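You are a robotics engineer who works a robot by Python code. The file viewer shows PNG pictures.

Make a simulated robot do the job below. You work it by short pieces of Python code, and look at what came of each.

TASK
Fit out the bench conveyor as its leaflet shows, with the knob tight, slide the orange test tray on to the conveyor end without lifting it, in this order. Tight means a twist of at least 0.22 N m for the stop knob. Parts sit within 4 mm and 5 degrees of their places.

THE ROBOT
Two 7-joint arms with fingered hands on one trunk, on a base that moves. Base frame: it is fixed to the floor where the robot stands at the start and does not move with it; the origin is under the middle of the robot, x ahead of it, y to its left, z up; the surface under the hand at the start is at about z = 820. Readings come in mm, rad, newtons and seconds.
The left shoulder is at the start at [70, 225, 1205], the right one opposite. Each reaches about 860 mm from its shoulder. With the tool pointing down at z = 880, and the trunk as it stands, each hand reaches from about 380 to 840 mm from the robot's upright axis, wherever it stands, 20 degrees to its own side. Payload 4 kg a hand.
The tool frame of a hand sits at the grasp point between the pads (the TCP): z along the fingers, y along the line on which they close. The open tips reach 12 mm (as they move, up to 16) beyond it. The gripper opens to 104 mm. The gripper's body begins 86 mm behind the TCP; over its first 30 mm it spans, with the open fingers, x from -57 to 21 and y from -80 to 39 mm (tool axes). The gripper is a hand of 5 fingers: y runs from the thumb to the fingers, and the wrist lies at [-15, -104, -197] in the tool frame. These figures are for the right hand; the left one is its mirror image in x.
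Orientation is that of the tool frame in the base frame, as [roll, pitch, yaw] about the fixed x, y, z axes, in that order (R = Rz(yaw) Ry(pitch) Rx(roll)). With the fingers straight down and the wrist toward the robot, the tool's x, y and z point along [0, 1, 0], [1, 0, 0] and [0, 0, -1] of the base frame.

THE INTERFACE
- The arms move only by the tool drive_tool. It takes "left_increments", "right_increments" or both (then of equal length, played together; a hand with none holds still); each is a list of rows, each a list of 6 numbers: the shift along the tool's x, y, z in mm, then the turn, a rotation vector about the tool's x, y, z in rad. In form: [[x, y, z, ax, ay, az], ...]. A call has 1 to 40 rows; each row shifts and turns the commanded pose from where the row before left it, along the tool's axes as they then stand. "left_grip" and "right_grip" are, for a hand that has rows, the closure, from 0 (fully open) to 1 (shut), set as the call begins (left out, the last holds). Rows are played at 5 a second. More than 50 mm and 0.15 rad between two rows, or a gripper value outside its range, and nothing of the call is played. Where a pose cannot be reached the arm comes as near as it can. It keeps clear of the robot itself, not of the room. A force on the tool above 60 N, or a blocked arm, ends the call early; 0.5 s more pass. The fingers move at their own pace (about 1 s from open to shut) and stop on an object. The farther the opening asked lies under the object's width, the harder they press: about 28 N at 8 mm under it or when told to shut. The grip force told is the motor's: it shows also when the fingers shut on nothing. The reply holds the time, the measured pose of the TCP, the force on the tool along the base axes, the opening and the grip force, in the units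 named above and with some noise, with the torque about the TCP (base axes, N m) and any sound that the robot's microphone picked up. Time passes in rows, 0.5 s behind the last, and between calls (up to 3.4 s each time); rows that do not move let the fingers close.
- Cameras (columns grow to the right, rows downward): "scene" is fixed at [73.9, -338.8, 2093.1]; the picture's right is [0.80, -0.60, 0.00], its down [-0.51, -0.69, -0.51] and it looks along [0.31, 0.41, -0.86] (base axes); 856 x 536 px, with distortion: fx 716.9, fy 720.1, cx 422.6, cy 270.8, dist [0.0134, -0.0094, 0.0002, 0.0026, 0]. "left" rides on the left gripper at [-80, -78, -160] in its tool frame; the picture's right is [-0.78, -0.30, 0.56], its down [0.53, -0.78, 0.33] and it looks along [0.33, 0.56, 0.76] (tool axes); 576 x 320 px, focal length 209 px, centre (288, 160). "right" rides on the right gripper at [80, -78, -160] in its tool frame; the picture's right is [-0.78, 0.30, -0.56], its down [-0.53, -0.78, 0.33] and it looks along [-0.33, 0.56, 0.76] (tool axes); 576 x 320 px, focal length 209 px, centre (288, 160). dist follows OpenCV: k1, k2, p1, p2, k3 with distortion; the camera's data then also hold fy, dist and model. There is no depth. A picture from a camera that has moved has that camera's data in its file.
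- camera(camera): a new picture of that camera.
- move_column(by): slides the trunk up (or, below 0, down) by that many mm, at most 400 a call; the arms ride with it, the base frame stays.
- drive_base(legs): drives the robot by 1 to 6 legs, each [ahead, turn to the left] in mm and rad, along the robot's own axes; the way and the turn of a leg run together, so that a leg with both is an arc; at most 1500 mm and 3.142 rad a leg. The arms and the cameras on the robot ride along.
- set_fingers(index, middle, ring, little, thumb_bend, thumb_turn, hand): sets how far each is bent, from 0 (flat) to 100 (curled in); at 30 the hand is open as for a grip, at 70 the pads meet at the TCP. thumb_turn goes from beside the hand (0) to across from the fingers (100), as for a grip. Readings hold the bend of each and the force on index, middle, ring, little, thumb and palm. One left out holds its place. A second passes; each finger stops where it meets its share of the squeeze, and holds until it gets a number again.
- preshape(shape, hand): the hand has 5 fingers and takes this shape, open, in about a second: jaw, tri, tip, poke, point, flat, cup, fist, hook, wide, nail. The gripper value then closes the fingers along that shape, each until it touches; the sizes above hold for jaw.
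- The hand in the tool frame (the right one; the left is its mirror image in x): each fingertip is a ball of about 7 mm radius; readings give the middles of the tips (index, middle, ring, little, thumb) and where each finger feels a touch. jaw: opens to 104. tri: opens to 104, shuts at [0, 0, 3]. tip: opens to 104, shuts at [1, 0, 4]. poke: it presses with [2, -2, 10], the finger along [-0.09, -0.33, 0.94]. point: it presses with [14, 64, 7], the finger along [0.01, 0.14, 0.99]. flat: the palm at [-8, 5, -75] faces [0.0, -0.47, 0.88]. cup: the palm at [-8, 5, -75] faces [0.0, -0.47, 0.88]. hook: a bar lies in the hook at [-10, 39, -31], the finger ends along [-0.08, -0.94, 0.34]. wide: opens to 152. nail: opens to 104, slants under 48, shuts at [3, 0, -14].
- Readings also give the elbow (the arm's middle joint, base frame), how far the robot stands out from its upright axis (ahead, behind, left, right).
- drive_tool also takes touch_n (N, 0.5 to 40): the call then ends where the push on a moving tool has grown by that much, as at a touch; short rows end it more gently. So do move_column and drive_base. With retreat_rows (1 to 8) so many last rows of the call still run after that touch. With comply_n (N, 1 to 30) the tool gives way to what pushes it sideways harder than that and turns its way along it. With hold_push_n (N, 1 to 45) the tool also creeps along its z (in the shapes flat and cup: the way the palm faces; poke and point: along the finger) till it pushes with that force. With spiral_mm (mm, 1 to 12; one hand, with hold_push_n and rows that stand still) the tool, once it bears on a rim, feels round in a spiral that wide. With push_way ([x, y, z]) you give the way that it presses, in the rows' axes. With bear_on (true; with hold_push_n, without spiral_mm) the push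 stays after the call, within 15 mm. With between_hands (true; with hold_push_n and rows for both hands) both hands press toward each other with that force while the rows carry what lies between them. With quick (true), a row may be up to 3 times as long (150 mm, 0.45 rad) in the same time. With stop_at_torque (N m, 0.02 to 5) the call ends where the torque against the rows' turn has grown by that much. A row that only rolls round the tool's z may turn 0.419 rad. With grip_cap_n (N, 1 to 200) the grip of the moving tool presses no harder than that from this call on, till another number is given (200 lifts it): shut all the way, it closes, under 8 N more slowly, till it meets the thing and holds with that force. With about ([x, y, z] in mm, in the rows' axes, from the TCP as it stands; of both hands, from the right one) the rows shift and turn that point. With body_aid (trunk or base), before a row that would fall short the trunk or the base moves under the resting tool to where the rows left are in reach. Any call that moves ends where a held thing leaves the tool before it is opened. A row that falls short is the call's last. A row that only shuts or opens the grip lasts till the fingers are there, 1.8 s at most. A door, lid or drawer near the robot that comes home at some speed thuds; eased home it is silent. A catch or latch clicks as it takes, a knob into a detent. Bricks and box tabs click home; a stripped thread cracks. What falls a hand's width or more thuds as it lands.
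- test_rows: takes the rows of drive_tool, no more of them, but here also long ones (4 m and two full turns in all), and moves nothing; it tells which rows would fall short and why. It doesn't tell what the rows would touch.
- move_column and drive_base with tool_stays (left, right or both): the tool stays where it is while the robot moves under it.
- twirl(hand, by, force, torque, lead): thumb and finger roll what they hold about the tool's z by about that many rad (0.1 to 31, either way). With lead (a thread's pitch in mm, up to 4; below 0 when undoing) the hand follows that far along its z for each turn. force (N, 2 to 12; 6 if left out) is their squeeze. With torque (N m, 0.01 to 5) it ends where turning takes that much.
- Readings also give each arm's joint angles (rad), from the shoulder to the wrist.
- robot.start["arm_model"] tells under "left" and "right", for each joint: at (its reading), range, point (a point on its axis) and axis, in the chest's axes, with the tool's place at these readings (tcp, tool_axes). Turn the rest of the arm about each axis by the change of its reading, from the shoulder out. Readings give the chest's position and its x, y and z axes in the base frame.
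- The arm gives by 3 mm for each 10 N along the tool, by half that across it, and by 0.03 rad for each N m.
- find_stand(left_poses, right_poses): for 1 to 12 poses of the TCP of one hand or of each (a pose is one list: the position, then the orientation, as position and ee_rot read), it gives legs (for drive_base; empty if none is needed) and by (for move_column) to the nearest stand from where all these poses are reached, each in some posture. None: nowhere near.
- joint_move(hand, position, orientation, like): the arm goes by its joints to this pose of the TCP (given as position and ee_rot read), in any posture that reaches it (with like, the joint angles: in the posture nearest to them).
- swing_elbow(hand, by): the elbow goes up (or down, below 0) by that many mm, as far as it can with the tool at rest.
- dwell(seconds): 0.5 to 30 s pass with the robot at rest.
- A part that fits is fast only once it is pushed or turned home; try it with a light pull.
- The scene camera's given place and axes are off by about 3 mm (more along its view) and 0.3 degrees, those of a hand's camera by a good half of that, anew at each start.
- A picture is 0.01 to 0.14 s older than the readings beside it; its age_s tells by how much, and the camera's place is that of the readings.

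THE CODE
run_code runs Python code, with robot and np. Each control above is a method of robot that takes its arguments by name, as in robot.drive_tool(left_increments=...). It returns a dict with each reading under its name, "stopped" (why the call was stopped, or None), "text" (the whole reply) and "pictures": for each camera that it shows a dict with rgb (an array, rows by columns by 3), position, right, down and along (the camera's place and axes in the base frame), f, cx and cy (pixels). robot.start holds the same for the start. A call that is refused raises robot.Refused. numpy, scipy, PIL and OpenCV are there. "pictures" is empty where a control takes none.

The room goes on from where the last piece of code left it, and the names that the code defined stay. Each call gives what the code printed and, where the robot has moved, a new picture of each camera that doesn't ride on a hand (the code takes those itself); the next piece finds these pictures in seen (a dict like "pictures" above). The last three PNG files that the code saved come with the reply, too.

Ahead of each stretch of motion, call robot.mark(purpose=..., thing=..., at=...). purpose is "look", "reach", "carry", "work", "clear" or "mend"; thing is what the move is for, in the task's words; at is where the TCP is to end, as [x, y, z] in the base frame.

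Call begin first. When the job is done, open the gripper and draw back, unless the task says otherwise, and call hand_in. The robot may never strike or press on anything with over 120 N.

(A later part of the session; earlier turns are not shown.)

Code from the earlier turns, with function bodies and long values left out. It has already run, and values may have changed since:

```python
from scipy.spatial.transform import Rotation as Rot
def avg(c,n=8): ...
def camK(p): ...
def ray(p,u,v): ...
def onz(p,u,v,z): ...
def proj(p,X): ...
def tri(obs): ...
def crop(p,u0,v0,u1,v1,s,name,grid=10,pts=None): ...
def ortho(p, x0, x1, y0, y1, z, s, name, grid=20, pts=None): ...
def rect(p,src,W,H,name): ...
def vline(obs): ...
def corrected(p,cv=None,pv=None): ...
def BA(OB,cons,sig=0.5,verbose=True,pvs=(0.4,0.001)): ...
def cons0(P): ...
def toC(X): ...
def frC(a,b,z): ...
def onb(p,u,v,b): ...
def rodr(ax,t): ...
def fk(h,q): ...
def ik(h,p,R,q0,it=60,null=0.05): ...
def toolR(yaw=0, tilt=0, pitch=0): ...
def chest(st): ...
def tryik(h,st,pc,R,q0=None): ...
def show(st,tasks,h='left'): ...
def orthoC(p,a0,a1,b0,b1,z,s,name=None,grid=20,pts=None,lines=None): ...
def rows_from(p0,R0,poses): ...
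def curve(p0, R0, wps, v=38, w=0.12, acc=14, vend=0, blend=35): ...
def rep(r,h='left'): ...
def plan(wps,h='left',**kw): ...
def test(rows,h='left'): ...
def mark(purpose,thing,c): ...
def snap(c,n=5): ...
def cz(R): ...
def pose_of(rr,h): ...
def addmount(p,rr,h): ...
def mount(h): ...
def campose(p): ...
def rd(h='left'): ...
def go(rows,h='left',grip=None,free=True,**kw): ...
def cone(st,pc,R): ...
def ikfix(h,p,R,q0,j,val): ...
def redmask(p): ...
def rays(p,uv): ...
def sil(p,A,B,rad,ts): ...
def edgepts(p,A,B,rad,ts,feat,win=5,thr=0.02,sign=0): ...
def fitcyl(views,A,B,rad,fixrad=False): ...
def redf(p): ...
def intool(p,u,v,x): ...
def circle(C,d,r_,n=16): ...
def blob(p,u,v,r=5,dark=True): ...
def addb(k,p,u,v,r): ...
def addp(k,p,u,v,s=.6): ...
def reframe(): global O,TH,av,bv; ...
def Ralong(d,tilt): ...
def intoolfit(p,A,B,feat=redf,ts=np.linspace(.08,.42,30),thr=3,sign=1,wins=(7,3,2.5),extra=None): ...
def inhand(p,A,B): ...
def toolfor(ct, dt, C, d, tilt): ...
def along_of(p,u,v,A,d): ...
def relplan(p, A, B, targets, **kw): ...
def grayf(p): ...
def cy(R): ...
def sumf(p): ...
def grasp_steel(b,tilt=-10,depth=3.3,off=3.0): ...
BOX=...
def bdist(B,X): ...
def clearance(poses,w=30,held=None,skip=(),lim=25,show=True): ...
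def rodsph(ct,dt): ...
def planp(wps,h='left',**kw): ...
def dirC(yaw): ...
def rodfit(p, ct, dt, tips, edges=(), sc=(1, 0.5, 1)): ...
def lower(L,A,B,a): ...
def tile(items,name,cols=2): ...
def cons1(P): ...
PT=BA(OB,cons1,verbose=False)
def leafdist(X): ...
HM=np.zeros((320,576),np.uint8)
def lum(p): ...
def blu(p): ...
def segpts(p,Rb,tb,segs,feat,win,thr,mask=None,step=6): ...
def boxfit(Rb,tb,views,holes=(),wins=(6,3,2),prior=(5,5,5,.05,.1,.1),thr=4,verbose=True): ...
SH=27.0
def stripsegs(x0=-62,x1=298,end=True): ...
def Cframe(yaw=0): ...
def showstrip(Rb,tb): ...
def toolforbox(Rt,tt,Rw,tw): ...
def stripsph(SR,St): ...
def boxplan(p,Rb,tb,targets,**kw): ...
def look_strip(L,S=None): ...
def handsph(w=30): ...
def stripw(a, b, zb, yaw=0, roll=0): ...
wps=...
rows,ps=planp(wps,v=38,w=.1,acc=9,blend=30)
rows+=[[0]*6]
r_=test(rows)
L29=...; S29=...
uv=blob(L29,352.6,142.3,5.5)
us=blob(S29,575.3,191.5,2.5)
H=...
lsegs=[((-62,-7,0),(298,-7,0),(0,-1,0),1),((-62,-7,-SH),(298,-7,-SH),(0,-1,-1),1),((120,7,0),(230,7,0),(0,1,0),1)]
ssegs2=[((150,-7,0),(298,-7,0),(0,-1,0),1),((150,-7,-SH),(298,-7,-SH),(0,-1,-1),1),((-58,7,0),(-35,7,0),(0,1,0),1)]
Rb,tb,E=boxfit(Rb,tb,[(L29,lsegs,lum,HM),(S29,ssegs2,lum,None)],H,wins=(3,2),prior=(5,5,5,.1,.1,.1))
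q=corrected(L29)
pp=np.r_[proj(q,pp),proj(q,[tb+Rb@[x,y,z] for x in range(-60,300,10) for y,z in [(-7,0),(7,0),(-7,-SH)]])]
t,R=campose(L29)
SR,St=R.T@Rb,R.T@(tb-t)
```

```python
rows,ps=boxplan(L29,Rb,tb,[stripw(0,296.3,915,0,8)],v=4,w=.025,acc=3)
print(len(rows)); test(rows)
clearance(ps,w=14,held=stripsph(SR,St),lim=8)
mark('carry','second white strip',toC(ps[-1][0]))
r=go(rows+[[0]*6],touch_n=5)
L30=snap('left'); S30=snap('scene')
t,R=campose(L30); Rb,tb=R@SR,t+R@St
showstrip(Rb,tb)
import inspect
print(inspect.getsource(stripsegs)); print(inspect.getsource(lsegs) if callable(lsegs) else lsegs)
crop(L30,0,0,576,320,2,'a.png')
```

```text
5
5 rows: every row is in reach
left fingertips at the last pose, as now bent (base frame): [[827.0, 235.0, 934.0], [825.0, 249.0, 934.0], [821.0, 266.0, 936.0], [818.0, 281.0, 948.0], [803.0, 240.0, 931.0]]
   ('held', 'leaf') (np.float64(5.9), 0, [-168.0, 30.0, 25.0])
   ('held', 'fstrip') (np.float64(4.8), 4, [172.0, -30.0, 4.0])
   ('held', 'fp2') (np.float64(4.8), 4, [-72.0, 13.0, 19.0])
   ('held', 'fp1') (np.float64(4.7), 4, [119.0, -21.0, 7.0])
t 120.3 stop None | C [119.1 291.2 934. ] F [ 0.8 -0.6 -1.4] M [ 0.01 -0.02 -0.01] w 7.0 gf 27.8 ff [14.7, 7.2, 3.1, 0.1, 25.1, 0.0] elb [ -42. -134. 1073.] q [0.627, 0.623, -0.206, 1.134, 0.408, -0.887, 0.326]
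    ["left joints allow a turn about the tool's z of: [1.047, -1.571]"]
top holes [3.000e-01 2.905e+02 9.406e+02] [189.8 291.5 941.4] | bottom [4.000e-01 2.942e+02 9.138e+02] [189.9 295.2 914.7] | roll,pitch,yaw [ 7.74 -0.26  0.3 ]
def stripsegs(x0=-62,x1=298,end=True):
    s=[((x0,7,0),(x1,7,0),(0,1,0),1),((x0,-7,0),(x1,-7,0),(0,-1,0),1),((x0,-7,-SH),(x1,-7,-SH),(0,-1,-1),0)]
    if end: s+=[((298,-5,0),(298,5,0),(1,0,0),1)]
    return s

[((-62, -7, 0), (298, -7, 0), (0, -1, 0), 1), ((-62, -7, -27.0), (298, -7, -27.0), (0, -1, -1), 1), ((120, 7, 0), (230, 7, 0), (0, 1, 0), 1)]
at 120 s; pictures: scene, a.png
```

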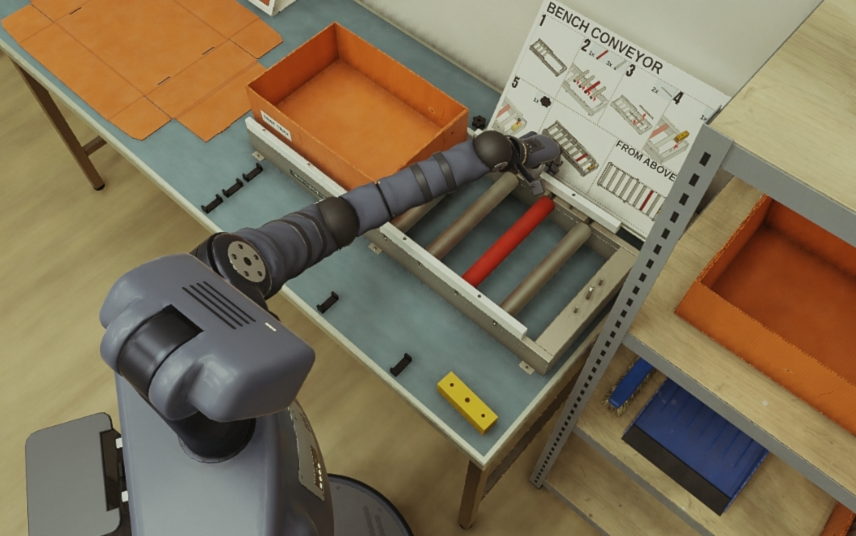

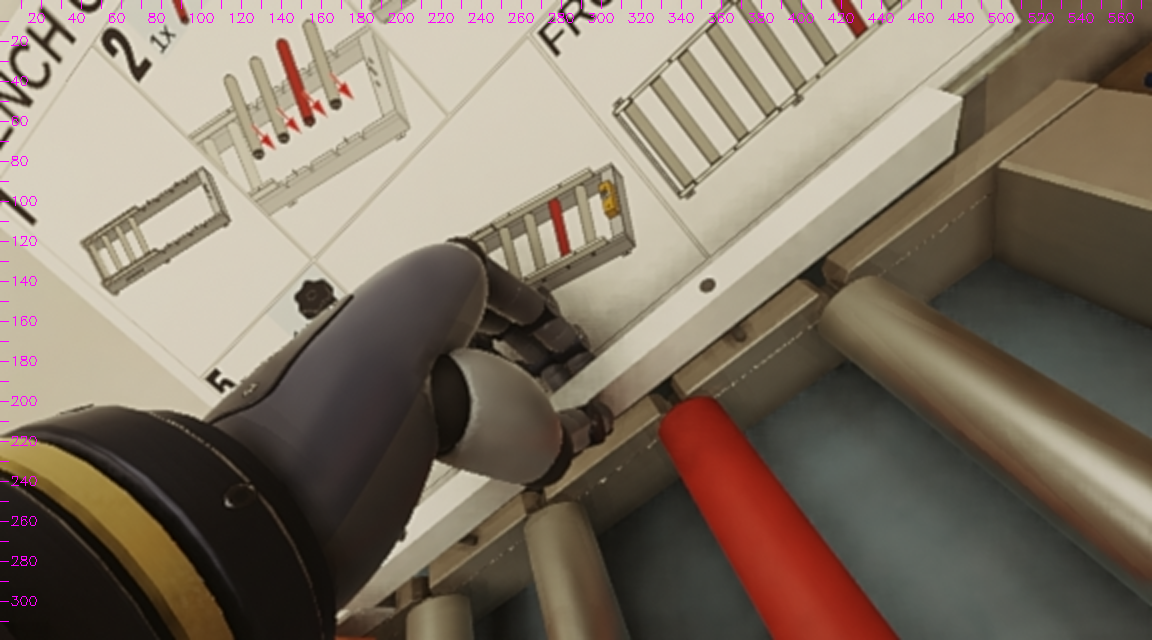

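```python
u,v=blob(L30,354,142.5,4,True)[:2]; print(u,v)
Rb,tb,E=boxfit(Rb,tb,[(L30,lsegs,lum,HM),(S30,ssegs2,lum,None)],holes=[(L30,[189.5,0,0],u,v,.3)],wins=(3,2,2),prior=(2,2,2,.02,.02,.02))
showstrip(Rb,tb)
q=corrected(L30)
pts=[proj(q,frC(a,b,z))[0] for a,b in [(0.1,295.9),(189.6,295.9)] for z in (891.3,)]
print(pts)
ring=lambda a,b,z,r:[proj(q,frC(a+r*np.cos(k),b+r*np.sin(k),z))[0] for k in np.linspace(0,2*np.pi,9)[:-1]]
pp=ring(.1,295.9,891.3,2.8)+ring(189.6,295.9,891.3,2.8)+[proj(q,frC(a,b,891.3))[0] for a in np.arange(-30,230,10) for b in (288.9,)]
crop(L30,340,130,400,190,14,'a.png',pts=pp)
crop(L30,190,240,260,300,14,'b.png',pts=pp)
```

```text
353.24 142.36
n [99, 49] med 0.14 bias 0.18 holes [-0.3 -0.4]
top holes [9.000e-01 2.902e+02 9.405e+02] [190.4 290.2 942.6] | bottom [  1.2 294.1 913.8] [190.7 294.1 915.9] | roll,pitch,yaw [ 8.36 -0.62 -0.01]
[array([236.30223789, 269.91046308]), array([369.39923485, 168.46773369])]
at 120 s; pictures: a.png, b.png
```

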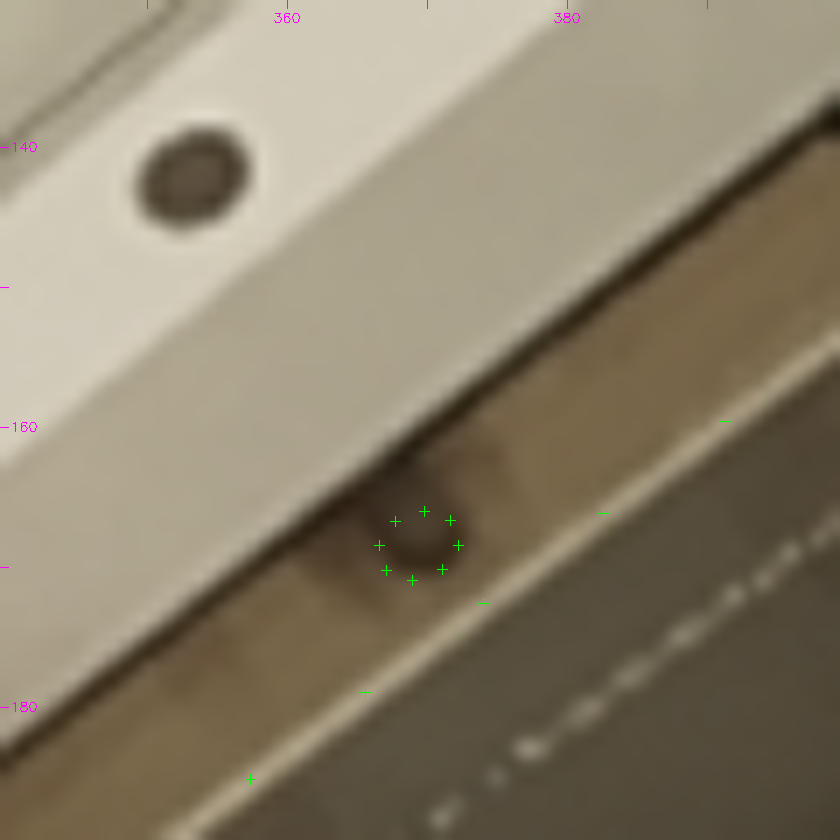

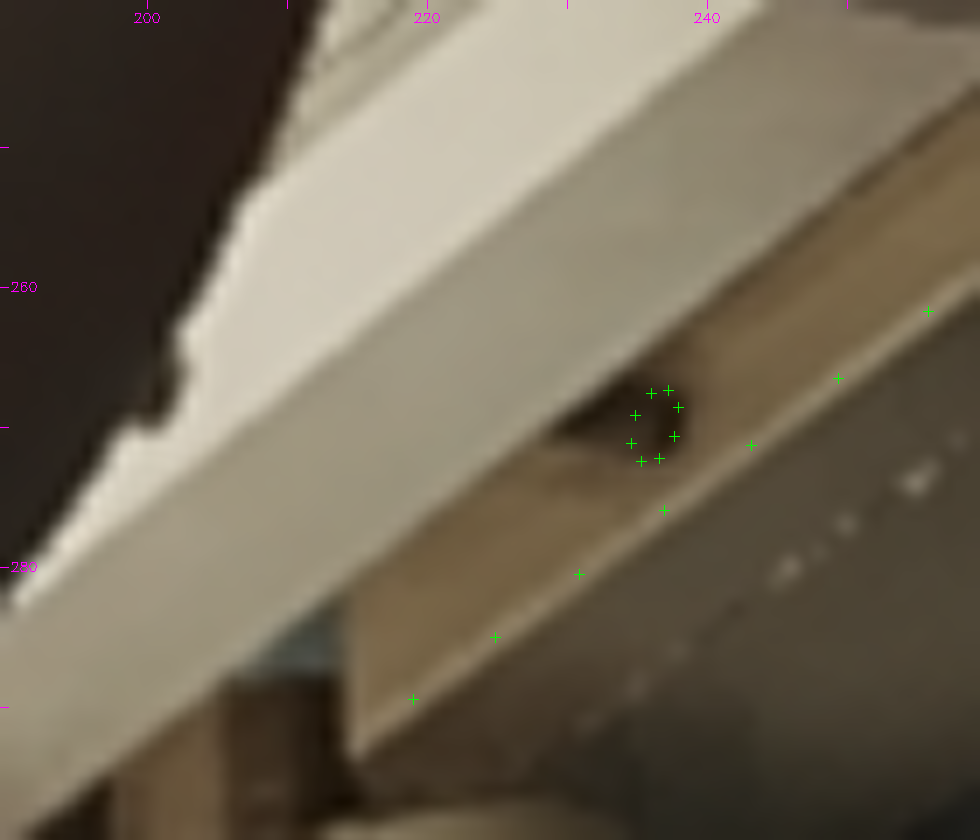

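```python
t,R=campose(L30); SR,St=R.T@Rb,R.T@(tb-t)
T=[stripw(0.1,296.2,913.5,0,8.2),stripw(0.1,296.2,911.5,0,8.2),stripw(0.1,296.2,908.5,0,8.2),stripw(0.1,296.4,905.5,0,8.2),stripw(0.1,296.6,902.5,0,8.2)]
ps=[(frC(*toolforbox(SR,St,*w)[0]),toolforbox(SR,St,*w)[1]) for w in T]
rows=rows_from(t,R,ps); print(np.round(rows,3))
clearance(ps,w=14,lim=8)
mark('carry','second white strip',toC(ps[-1][0]))
r=go(rows+[[0]*6],touch_n=3)
L31=snap('left'); S31=snap('scene')
t,R=campose(L31); Rb,tb=R@SR,t+R@St
showstrip(Rb,tb)
u,v=blob(L31,353.3,142.4,4,True)[:2]; print(u,v)
Rb,tb,E=boxfit(Rb,tb,[(L31,lsegs,lum,HM),(S31,ssegs2,lum,None)],holes=[(L31,[189.5,0,0],u,v,.3)],wins=(3,2,2),prior=(2,2,2,.02,.02,.02))
showstrip(Rb,tb)
crop(L31,140,60,520,320,3,'a.png')
```

```text
[[ 1.305e+00  1.572e+00  1.944e+00  5.000e-03  1.000e-02  2.000e-03]
 [ 3.200e-02 -4.220e-01  1.955e+00  0.000e+00  0.000e+00  0.000e+00]
 [ 4.800e-02 -6.330e-01  2.932e+00  0.000e+00  0.000e+00  0.000e+00]
 [ 8.300e-02 -4.410e-01  2.973e+00  0.000e+00  0.000e+00  0.000e+00]
 [ 8.300e-02 -4.410e-01  2.973e+00  0.000e+00  0.000e+00  0.000e+00]]
   ('hand', 'leaf') (np.float64(0.1), 4, [10.0, 26.0, -7.0])
t 121.7 stop None | C [119.5 293.7 922.6] F [-0.1 -1.8 -0.8] M [-0.05 -0.02 -0.05] w 7.0 gf 28.1 ff [14.7, 7.0, 2.3, 0.1, 25.9, 0.0] elb [ -38. -133. 1074.] q [0.632, 0.613, -0.215, 1.093, 0.398, -0.857, 0.314]
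    ["left joints allow a turn about the tool's z of: [1.047, -1.396]"]
top holes [-2.000e-01  2.935e+02  9.298e+02] [189.3 293.2 929.6] | bottom [-2.000e-01  2.974e+02  9.031e+02] [189.3 297.1 902.9] | roll,pitch,yaw [ 8.33  0.07 -0.09]
353.17 142.13
n [100, 50] med 0.05 bias 0.28 holes [-0.5 -1.4]
top holes [-2.000e-01  2.931e+02  9.301e+02] [189.3 292.6 930.9] | bottom [-1.000e-01  2.967e+02  9.034e+02] [189.4 296.2 904.1] | roll,pitch,yaw [ 7.68 -0.23 -0.15]
at 122 s; pictures: scene, a.png
```

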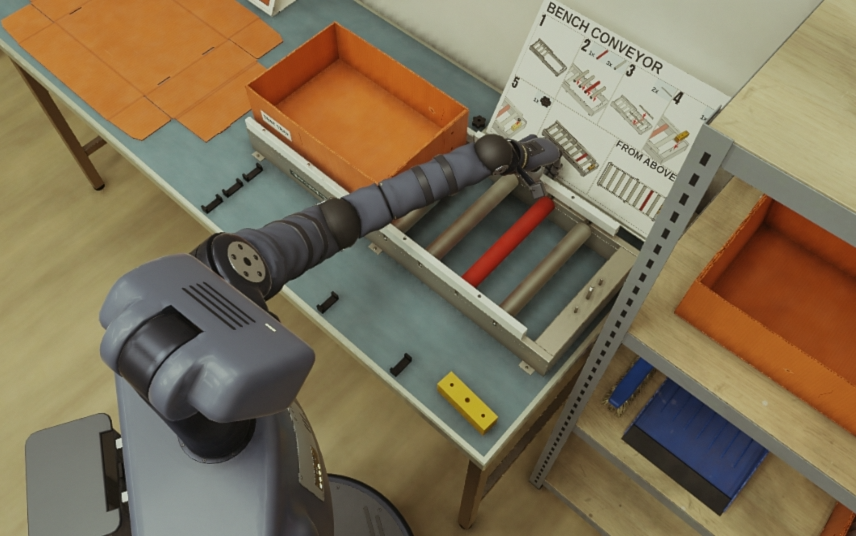

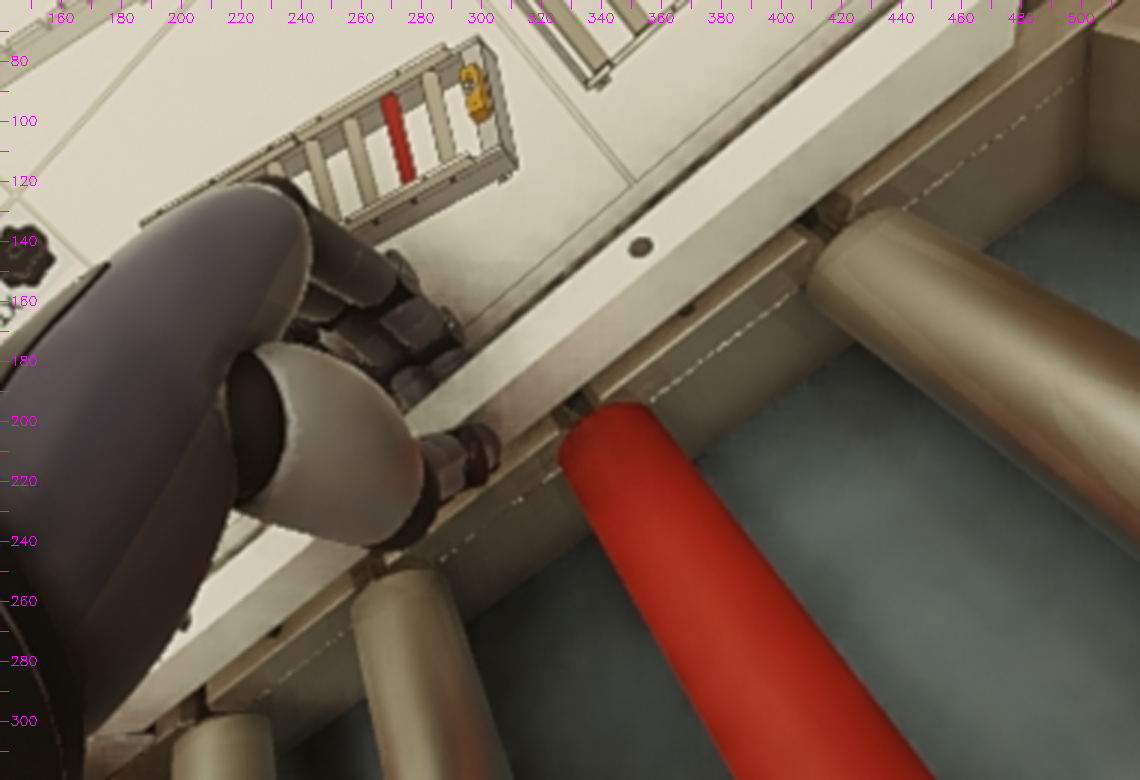

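```python
mark('clear','second white strip',[119.5,293.7,922.6])
r=robot.set_fingers(thumb_bend=58,hand='left'); rep(r,'left')
print(r['left_bend'],r['left_fingertips'],r['left_touch'])
L32=snap('left'); S32=snap('scene')
crop(L32,140,60,520,320,3,'a.png')
```

```text
t 122.8 stop None | C [118.3 294.2 923.7] F [-0.3  1.2  0.3] M [0.   0.02 0.  ] w 22.3 gf 0.2 ff [0.4, 0.1, 0.0, 0.0, 0.0, 0.0] elb [ -40. -132. 1072.] q [0.632, 0.613, -0.215, 1.093, 0.398, -0.853, 0.314]
[65.0, 67.0, 69.0, 70.0, 58.0, 100.0] [[-4.4, 12.9, 3.5], [10.7, 11.3, 4.7], [26.8, 8.5, 0.2], [42.1, 8.6, -12.3], [2.6, -23.9, 2.9]] [[-5.3, 7.3, 4.0], None, None, None, None]
at 123 s; pictures: scene, a.png
```

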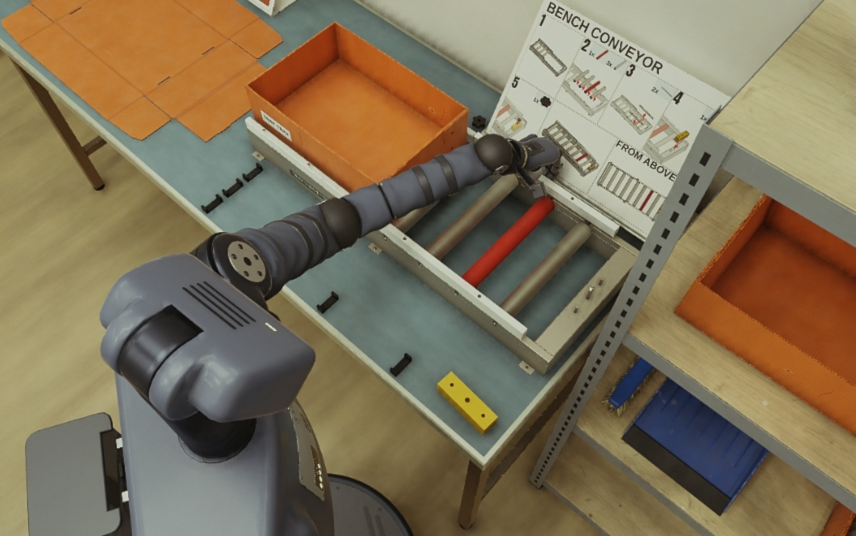

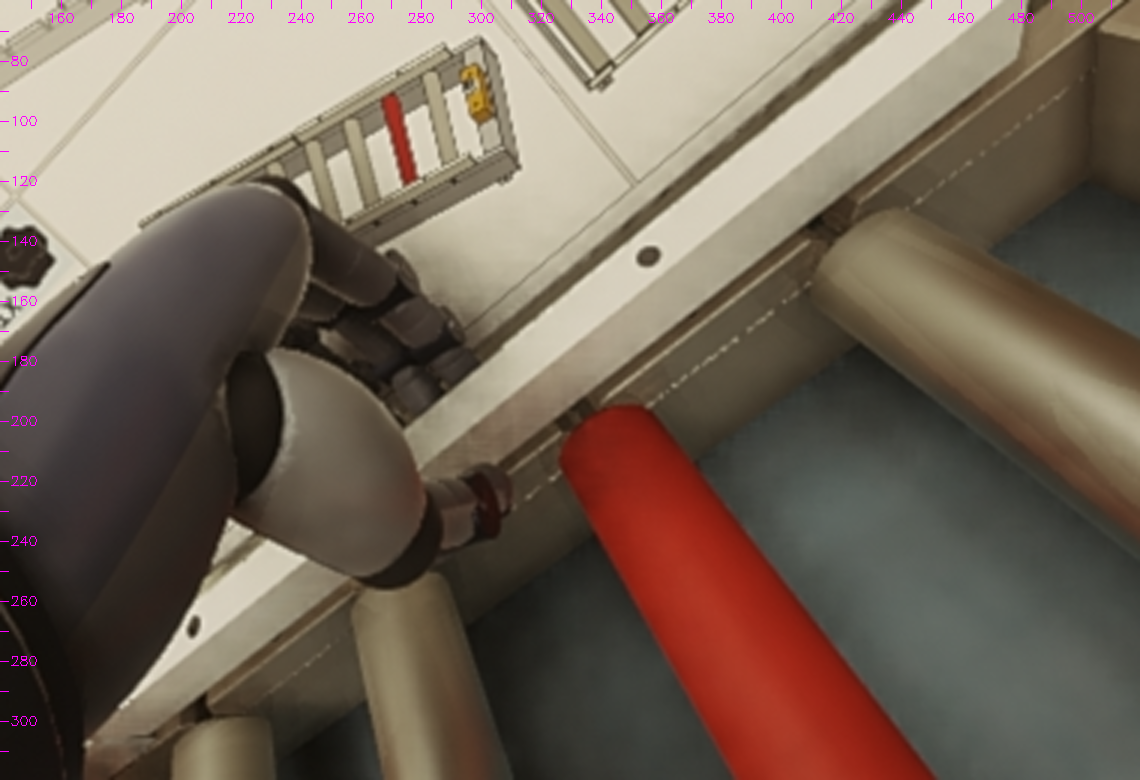

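```python
u,v=blob(L32,355.5,145,4,True)[:2]; u1,v1=blob(L32,204,268.5,3,True)[:2]; print(u,v,u1,v1)
q=corrected(L32)
print(toC(onb(q,u,v,295.9)) if False else '', )
Rw,tw=stripw(0.1,296,897,0,3)
Rb2,tb2,E=boxfit(Rw,tw,[(L32,lsegs,lum,HM),(S32,ssegs2,lum,None)],holes=[(L32,[189.5,0,0],u,v,.3),(L32,[0,0,0],u1,v1,.3)],wins=(5,3,2),prior=(3,2,8,.1,.05,.02))
showstrip(Rb2,tb2)
for z in (918.3,922,925): print(z,proj(q,frC(189.6,295.9,z))[0].round(1),proj(q,frC(.1,295.9,z))[0].round(1))
crop(L32,330,40,500,200,7,'a.png')
crop(S32,500,130,660,270,7,'b.png')
```

```text
355.76 145.12 204.11 268.58

n [98, 49] med 0.13 bias 0.51 holes [-0.3 -2.6 -0.6 -1.3]
top holes [6.000e-01 2.925e+02 9.277e+02] [190.1 291.  929.8] | bottom [9.000e-01 2.965e+02 9.010e+02] [190.4 295.  903.1] | roll,pitch,yaw [ 8.5  -0.65 -0.46]
918.3 [357.3 148.9] [211.2 266.8]
922 [355.7 146.6] [208.3 266.2]
925 [354.3 144.7] [205.8 265.7]
at 123 s; pictures: a.png, b.png
```

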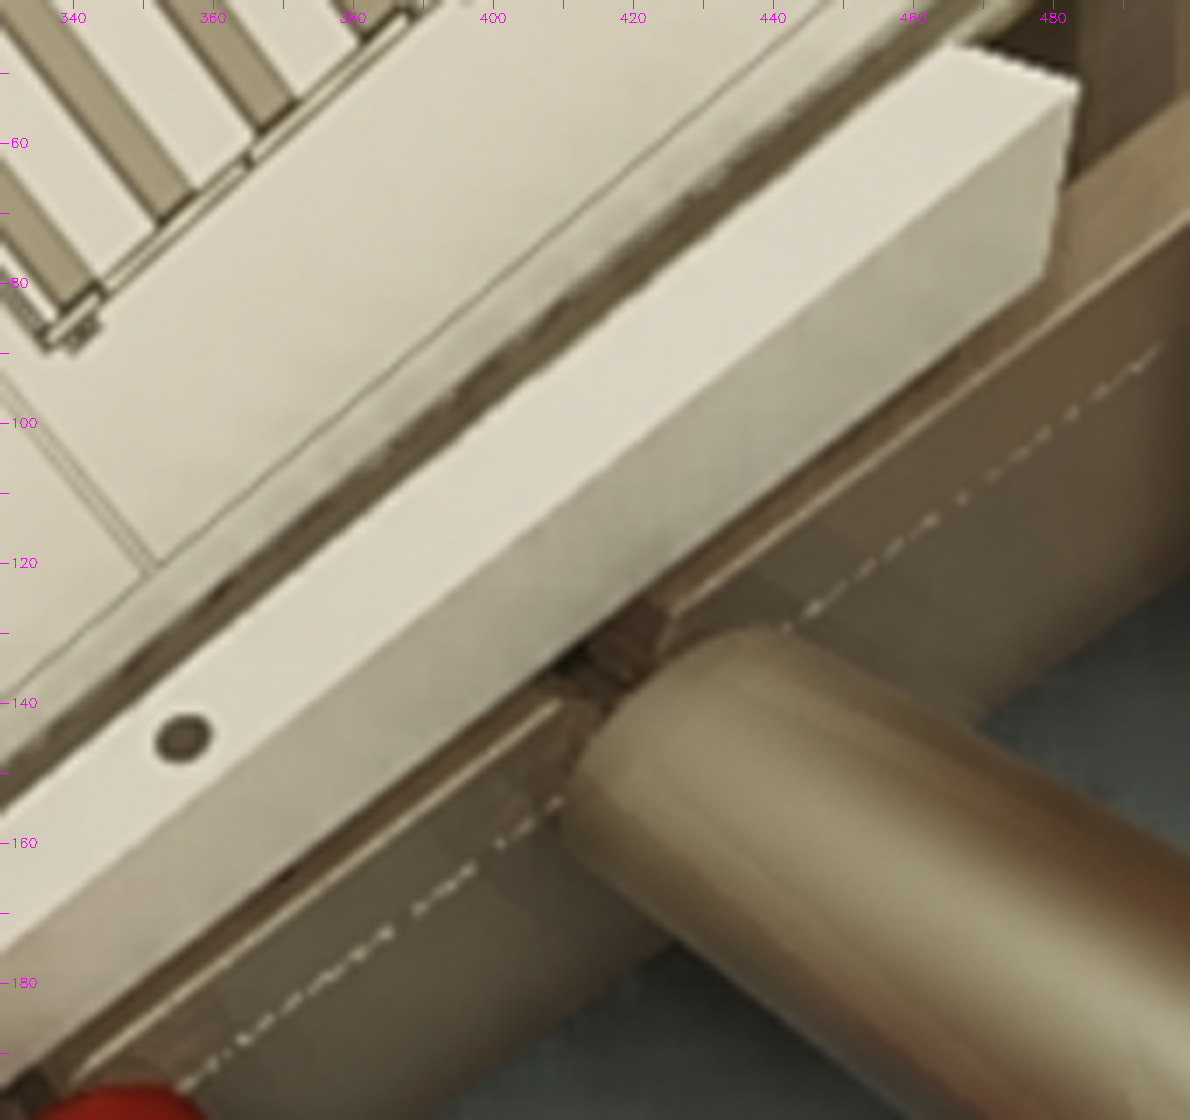

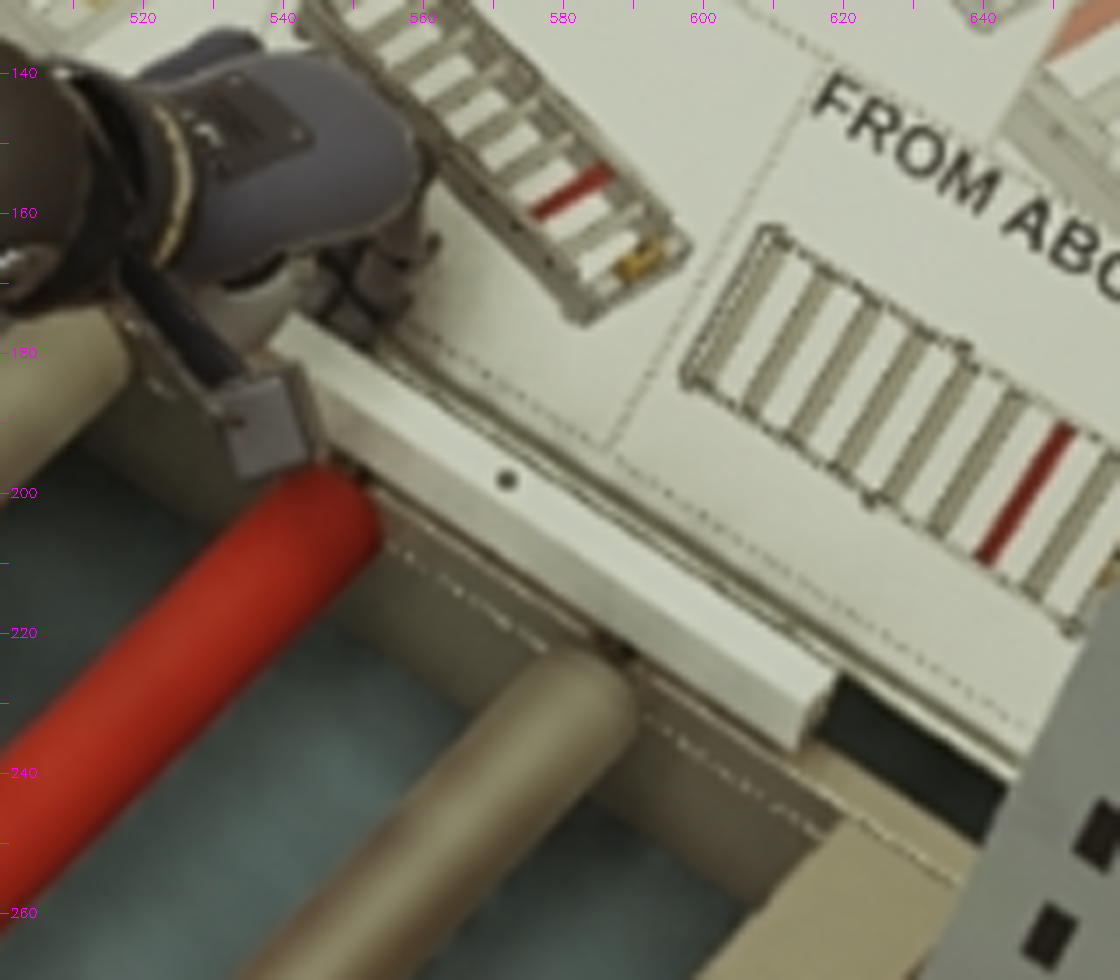

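```python
p0,R0=rd('left'); c=toC(p0)
ps=[(frC(c[0],c[1]+1.5,c[2]+4),R0),(frC(c[0],c[1]+2,c[2]+11),R0),(frC(c[0]-1,c[1]-1,c[2]+19),R0),(frC(c[0]-3,c[1]-6,c[2]+22),R0)]
clearance(ps,w=22,lim=8)
mark('clear','second white strip',toC(ps[-1][0]))
r=go(rows_from(p0,R0,ps))
L33=snap('left'); S33=snap('scene')
crop(L33,140,40,520,320,3,'a.png')
```

```text
('hand', 'leaf') (np.float64(-1.7), 0, [10.0, 30.0, -7.0])
t 124.2 stop None | C [114.2 289.3 946.4] F [0.3 0.3 0.2] M [ 0.02 -0.01  0.03] w 22.3 gf 0.0 ff [0.1, 0.0, 0.1, 0.0, 0.1, 0.0] elb [ -48. -134. 1075.] q [0.62, 0.639, -0.201, 1.173, 0.407, -0.922, 0.33]
    ["left joints allow a turn about the tool's z of: [1.047, -1.571]"]
at 124 s; pictures: scene, a.png
```

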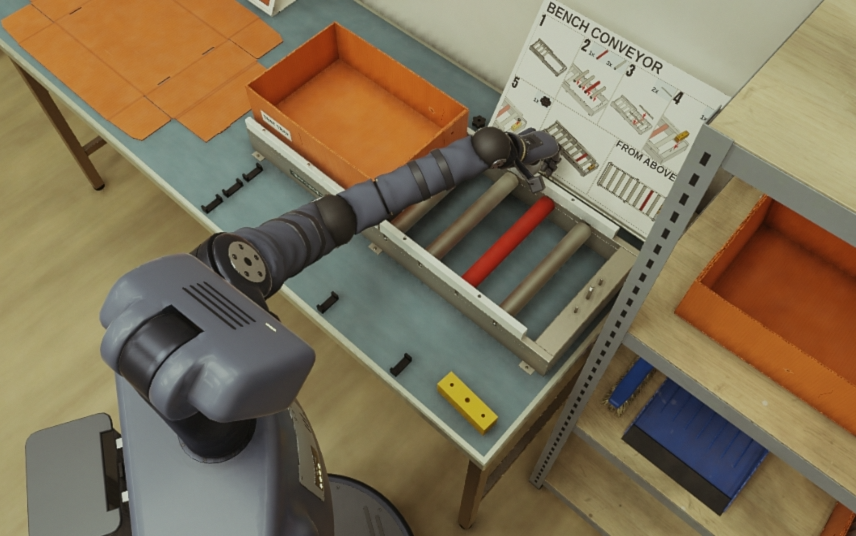

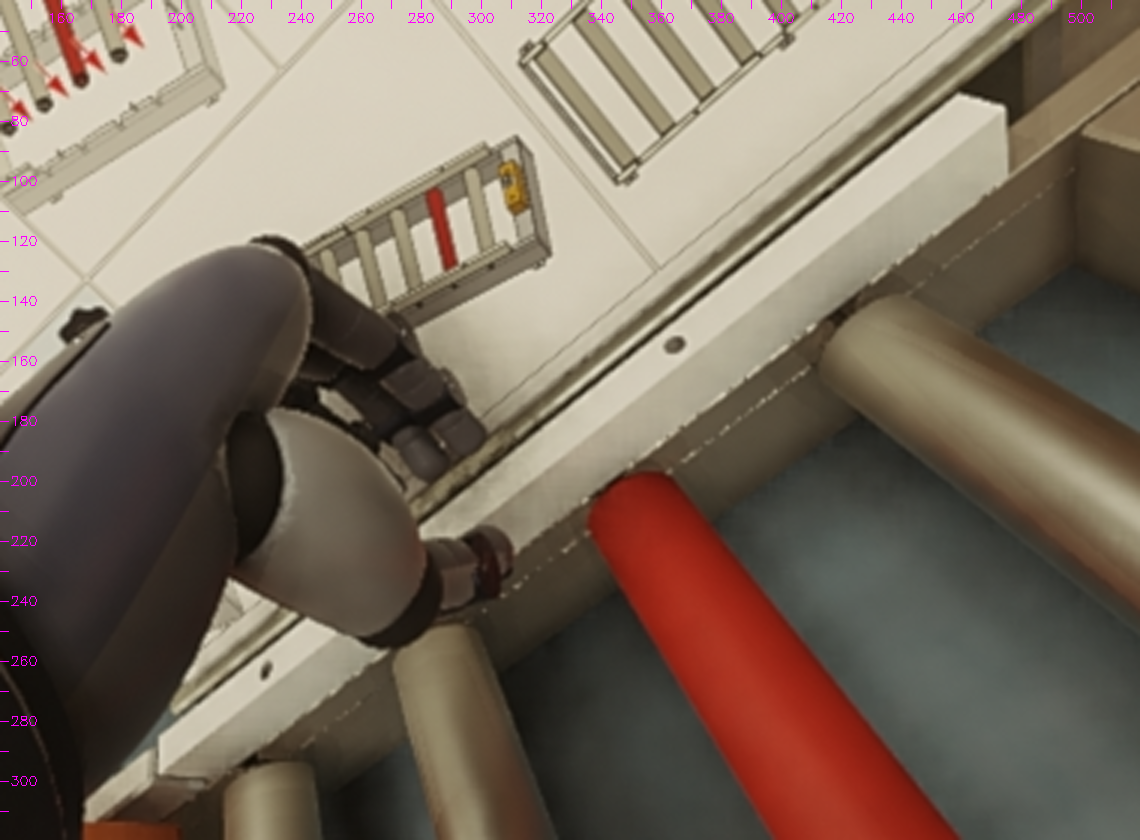

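```python
u,v=blob(L33,364.5,154.5,4,True)[:2]; u1,v1=blob(L33,228,263,3,True)[:2]; print(u,v,u1,v1)
q=corrected(L33)
for z in (916,918.3,922): print(z,proj(q,frC(189.6,295.9,z))[0].round(1),proj(q,frC(.1,295.9,z))[0].round(1))
Rw,tw=stripw(0.1,296,891.3,0,0)
Rb2,tb2,E=boxfit(Rw,tw,[(L33,lsegs,lum,HM),(S33,ssegs2,lum,None)],holes=[(L33,[189.5,0,0],u,v,.3),(L33,[0,0,0],u1,v1,.3)],wins=(3,2,2),prior=(3,2,8,.1,.05,.02))
showstrip(Rb2,tb2)
crop(L33,340,60,500,200,7,'a.png')
crop(L33,160,220,280,320,9,'b.png')
print(BOX)
```

```text
364.49 154.54 228.24 263.12
916 [364.8 155.7] [229.3 262.9]
918.3 [363.9 154.4] [227.8 262.5]
922 [362.5 152.4] [225.2 261.9]
n [115, 48] med 0.28 bias 0.19 holes [-0.3 -0.8 -0.5 -0.3]
top holes [1.000e-01 2.953e+02 9.179e+02] [189.6 292.7 922.1] | bottom [7.000e-01 2.947e+02 8.909e+02] [190.2 292.1 895.1] | roll,pitch,yaw [-1.26 -1.26 -0.8 ]
{'tray': (-467, -78, 19, 280, 893, 1001), 'nstrip': (-445, -67, -8, 8, 820, 922), 'fstrip': (-445, -67, 287, 304, 820, 922), 'nrail': (-470, 360, -8, 8, 820, 892), 'frail': (-470, 360, 287, 304, 820, 892), 'np1': (-3, 3, -3, 3, 880, 910), 'np2': (186, 192, -3, 3, 880, 910), 'fp1': (-3, 3, 292, 298, 880, 910), 'fp2': (186, 192, 292, 298, 880, 910), 'end': (316, 358, 0, 295, 820, 892), 'stud': (333, 341, 143, 152, 890, 935), 'shelf': (408, 1300, 55, 500, 0, 1505), 'table': (-1100, 390, -215, 505, 780, 821), 'wall': (-1500, 1500, 503, 600, 0, 2000), 'red': (124, 160, 8, 287, 859, 895), 's1': (-65, -29, 8, 287, 859, 895), 's2': (29, 65, 8, 287, 859, 895), 's4': (219, 255, 8, 287, 859, 895), 'nfit': (-62, 298, -7, 7, 820, 918.5)}
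at 124 s; pictures: a.png, b.png
```

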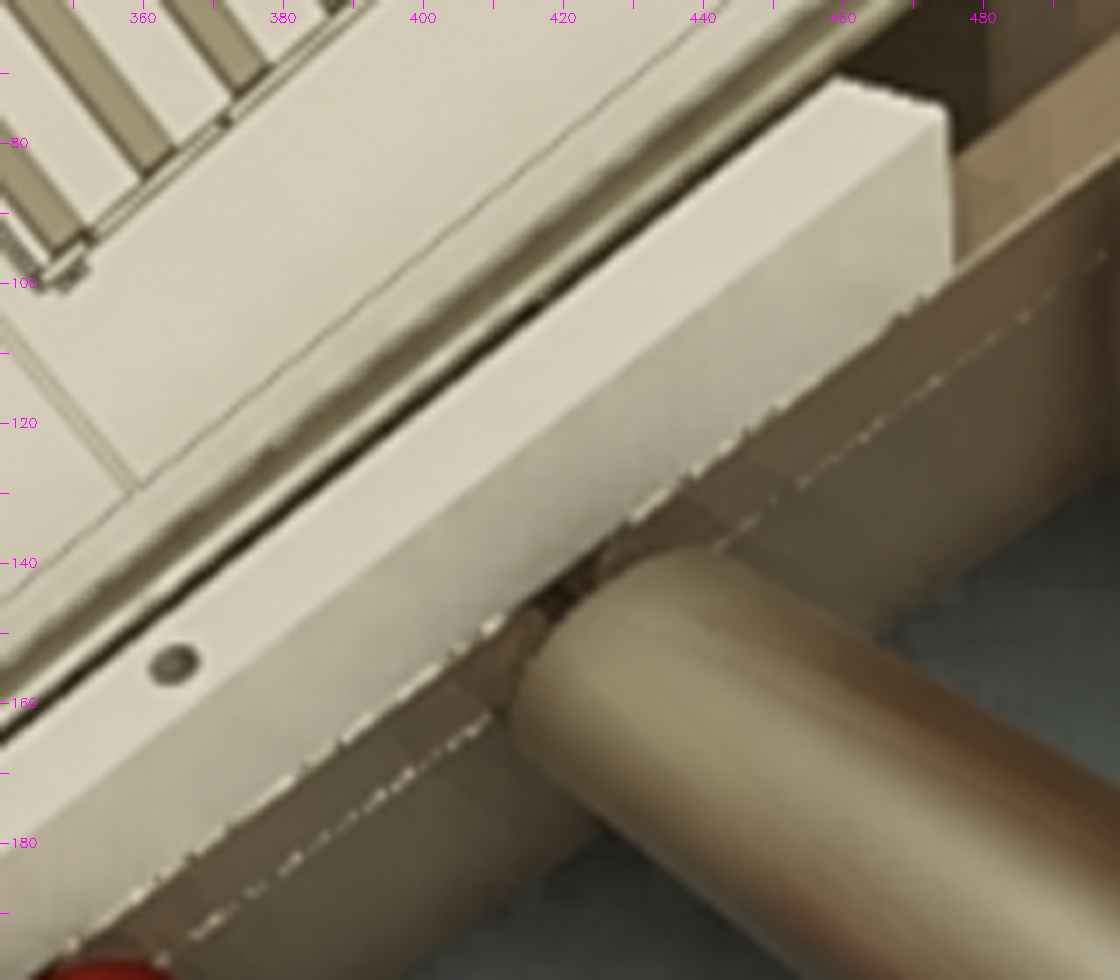

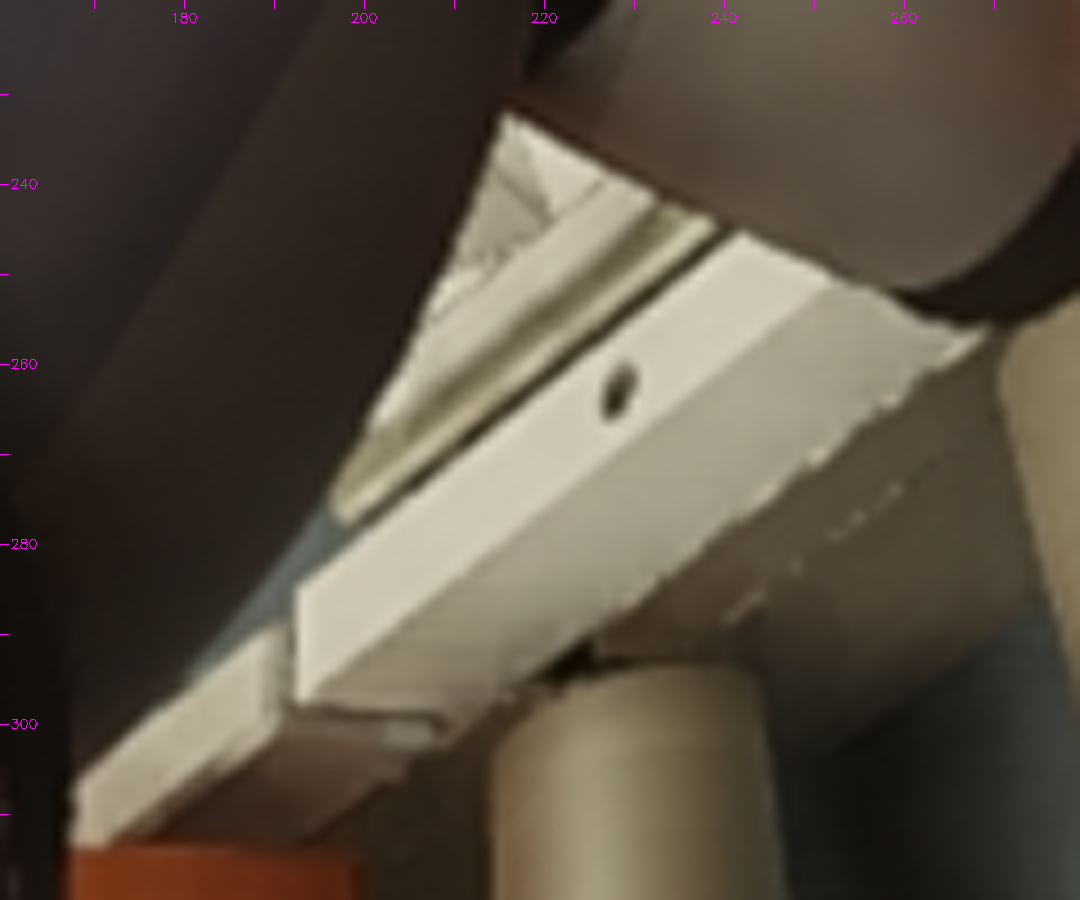

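```python
BOX['ffit']=(-62,298,289,303,820,918.5)
for k in ['np1','np2','fp1','fp2']: BOX.pop(k,None)
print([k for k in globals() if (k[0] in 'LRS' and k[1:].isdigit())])
crop(S33,420,355,520,450,10,'a.png')
crop(S33,560,255,660,345,10,'b.png')
crop(S33,630,85,720,185,10,'c.png')
for k in [k for k in globals() if (k[0] in 'LR' and k[1:].isdigit())]:
    p=globals()[k]
    if isinstance(p,dict) and 'rgb' in p:
        q=corrected(p); print(k,toC(np.array(p['position'])).round(), 'stop px',proj(q,frC(291.5,-148.8,853.5))[0].round(),'stud',proj(q,frC(337.8,148.6,900))[0].round())
```

```text
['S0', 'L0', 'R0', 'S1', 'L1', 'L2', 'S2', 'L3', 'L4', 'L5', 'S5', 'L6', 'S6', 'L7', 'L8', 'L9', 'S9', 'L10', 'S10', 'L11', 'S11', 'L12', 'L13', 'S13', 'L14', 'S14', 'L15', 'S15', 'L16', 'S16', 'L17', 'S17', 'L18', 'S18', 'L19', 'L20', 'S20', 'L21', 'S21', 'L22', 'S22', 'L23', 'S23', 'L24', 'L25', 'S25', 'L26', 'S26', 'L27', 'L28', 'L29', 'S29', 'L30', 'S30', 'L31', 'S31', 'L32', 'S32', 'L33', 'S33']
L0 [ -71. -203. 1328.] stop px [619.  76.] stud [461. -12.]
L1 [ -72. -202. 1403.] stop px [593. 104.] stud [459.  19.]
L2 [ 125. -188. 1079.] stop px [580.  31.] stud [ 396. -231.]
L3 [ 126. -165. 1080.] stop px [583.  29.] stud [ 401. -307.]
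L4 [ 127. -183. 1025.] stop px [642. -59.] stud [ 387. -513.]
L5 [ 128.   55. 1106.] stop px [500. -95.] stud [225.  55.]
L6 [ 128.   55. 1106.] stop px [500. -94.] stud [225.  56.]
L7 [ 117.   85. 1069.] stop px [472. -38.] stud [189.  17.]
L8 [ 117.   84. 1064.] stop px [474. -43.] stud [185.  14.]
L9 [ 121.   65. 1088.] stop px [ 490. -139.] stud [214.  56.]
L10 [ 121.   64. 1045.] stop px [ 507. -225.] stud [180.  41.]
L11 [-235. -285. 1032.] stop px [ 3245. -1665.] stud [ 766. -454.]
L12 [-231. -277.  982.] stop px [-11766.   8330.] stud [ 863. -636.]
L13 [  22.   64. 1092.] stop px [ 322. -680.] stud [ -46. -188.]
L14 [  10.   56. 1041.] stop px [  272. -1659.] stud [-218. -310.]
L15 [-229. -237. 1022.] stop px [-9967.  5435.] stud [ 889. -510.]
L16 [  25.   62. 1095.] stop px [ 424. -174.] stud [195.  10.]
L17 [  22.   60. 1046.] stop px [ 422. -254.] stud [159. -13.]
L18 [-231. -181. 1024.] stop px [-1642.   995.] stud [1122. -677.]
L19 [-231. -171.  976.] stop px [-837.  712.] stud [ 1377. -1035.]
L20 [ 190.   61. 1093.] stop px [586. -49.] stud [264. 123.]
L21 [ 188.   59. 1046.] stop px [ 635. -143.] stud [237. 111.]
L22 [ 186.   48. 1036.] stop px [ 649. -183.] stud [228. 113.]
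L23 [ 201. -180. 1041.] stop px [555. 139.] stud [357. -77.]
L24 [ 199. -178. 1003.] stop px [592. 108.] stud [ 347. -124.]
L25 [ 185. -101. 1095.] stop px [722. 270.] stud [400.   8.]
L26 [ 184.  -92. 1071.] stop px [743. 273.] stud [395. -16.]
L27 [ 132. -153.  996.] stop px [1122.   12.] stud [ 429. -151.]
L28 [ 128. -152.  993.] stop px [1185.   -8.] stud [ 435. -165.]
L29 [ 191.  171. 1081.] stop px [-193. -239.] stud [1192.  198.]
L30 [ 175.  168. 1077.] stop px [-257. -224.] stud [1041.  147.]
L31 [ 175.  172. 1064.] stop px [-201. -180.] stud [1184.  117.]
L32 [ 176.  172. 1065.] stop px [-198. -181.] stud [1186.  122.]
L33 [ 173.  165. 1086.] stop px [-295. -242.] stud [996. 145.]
at 124 s; pictures: a.png, b.png, c.png
```

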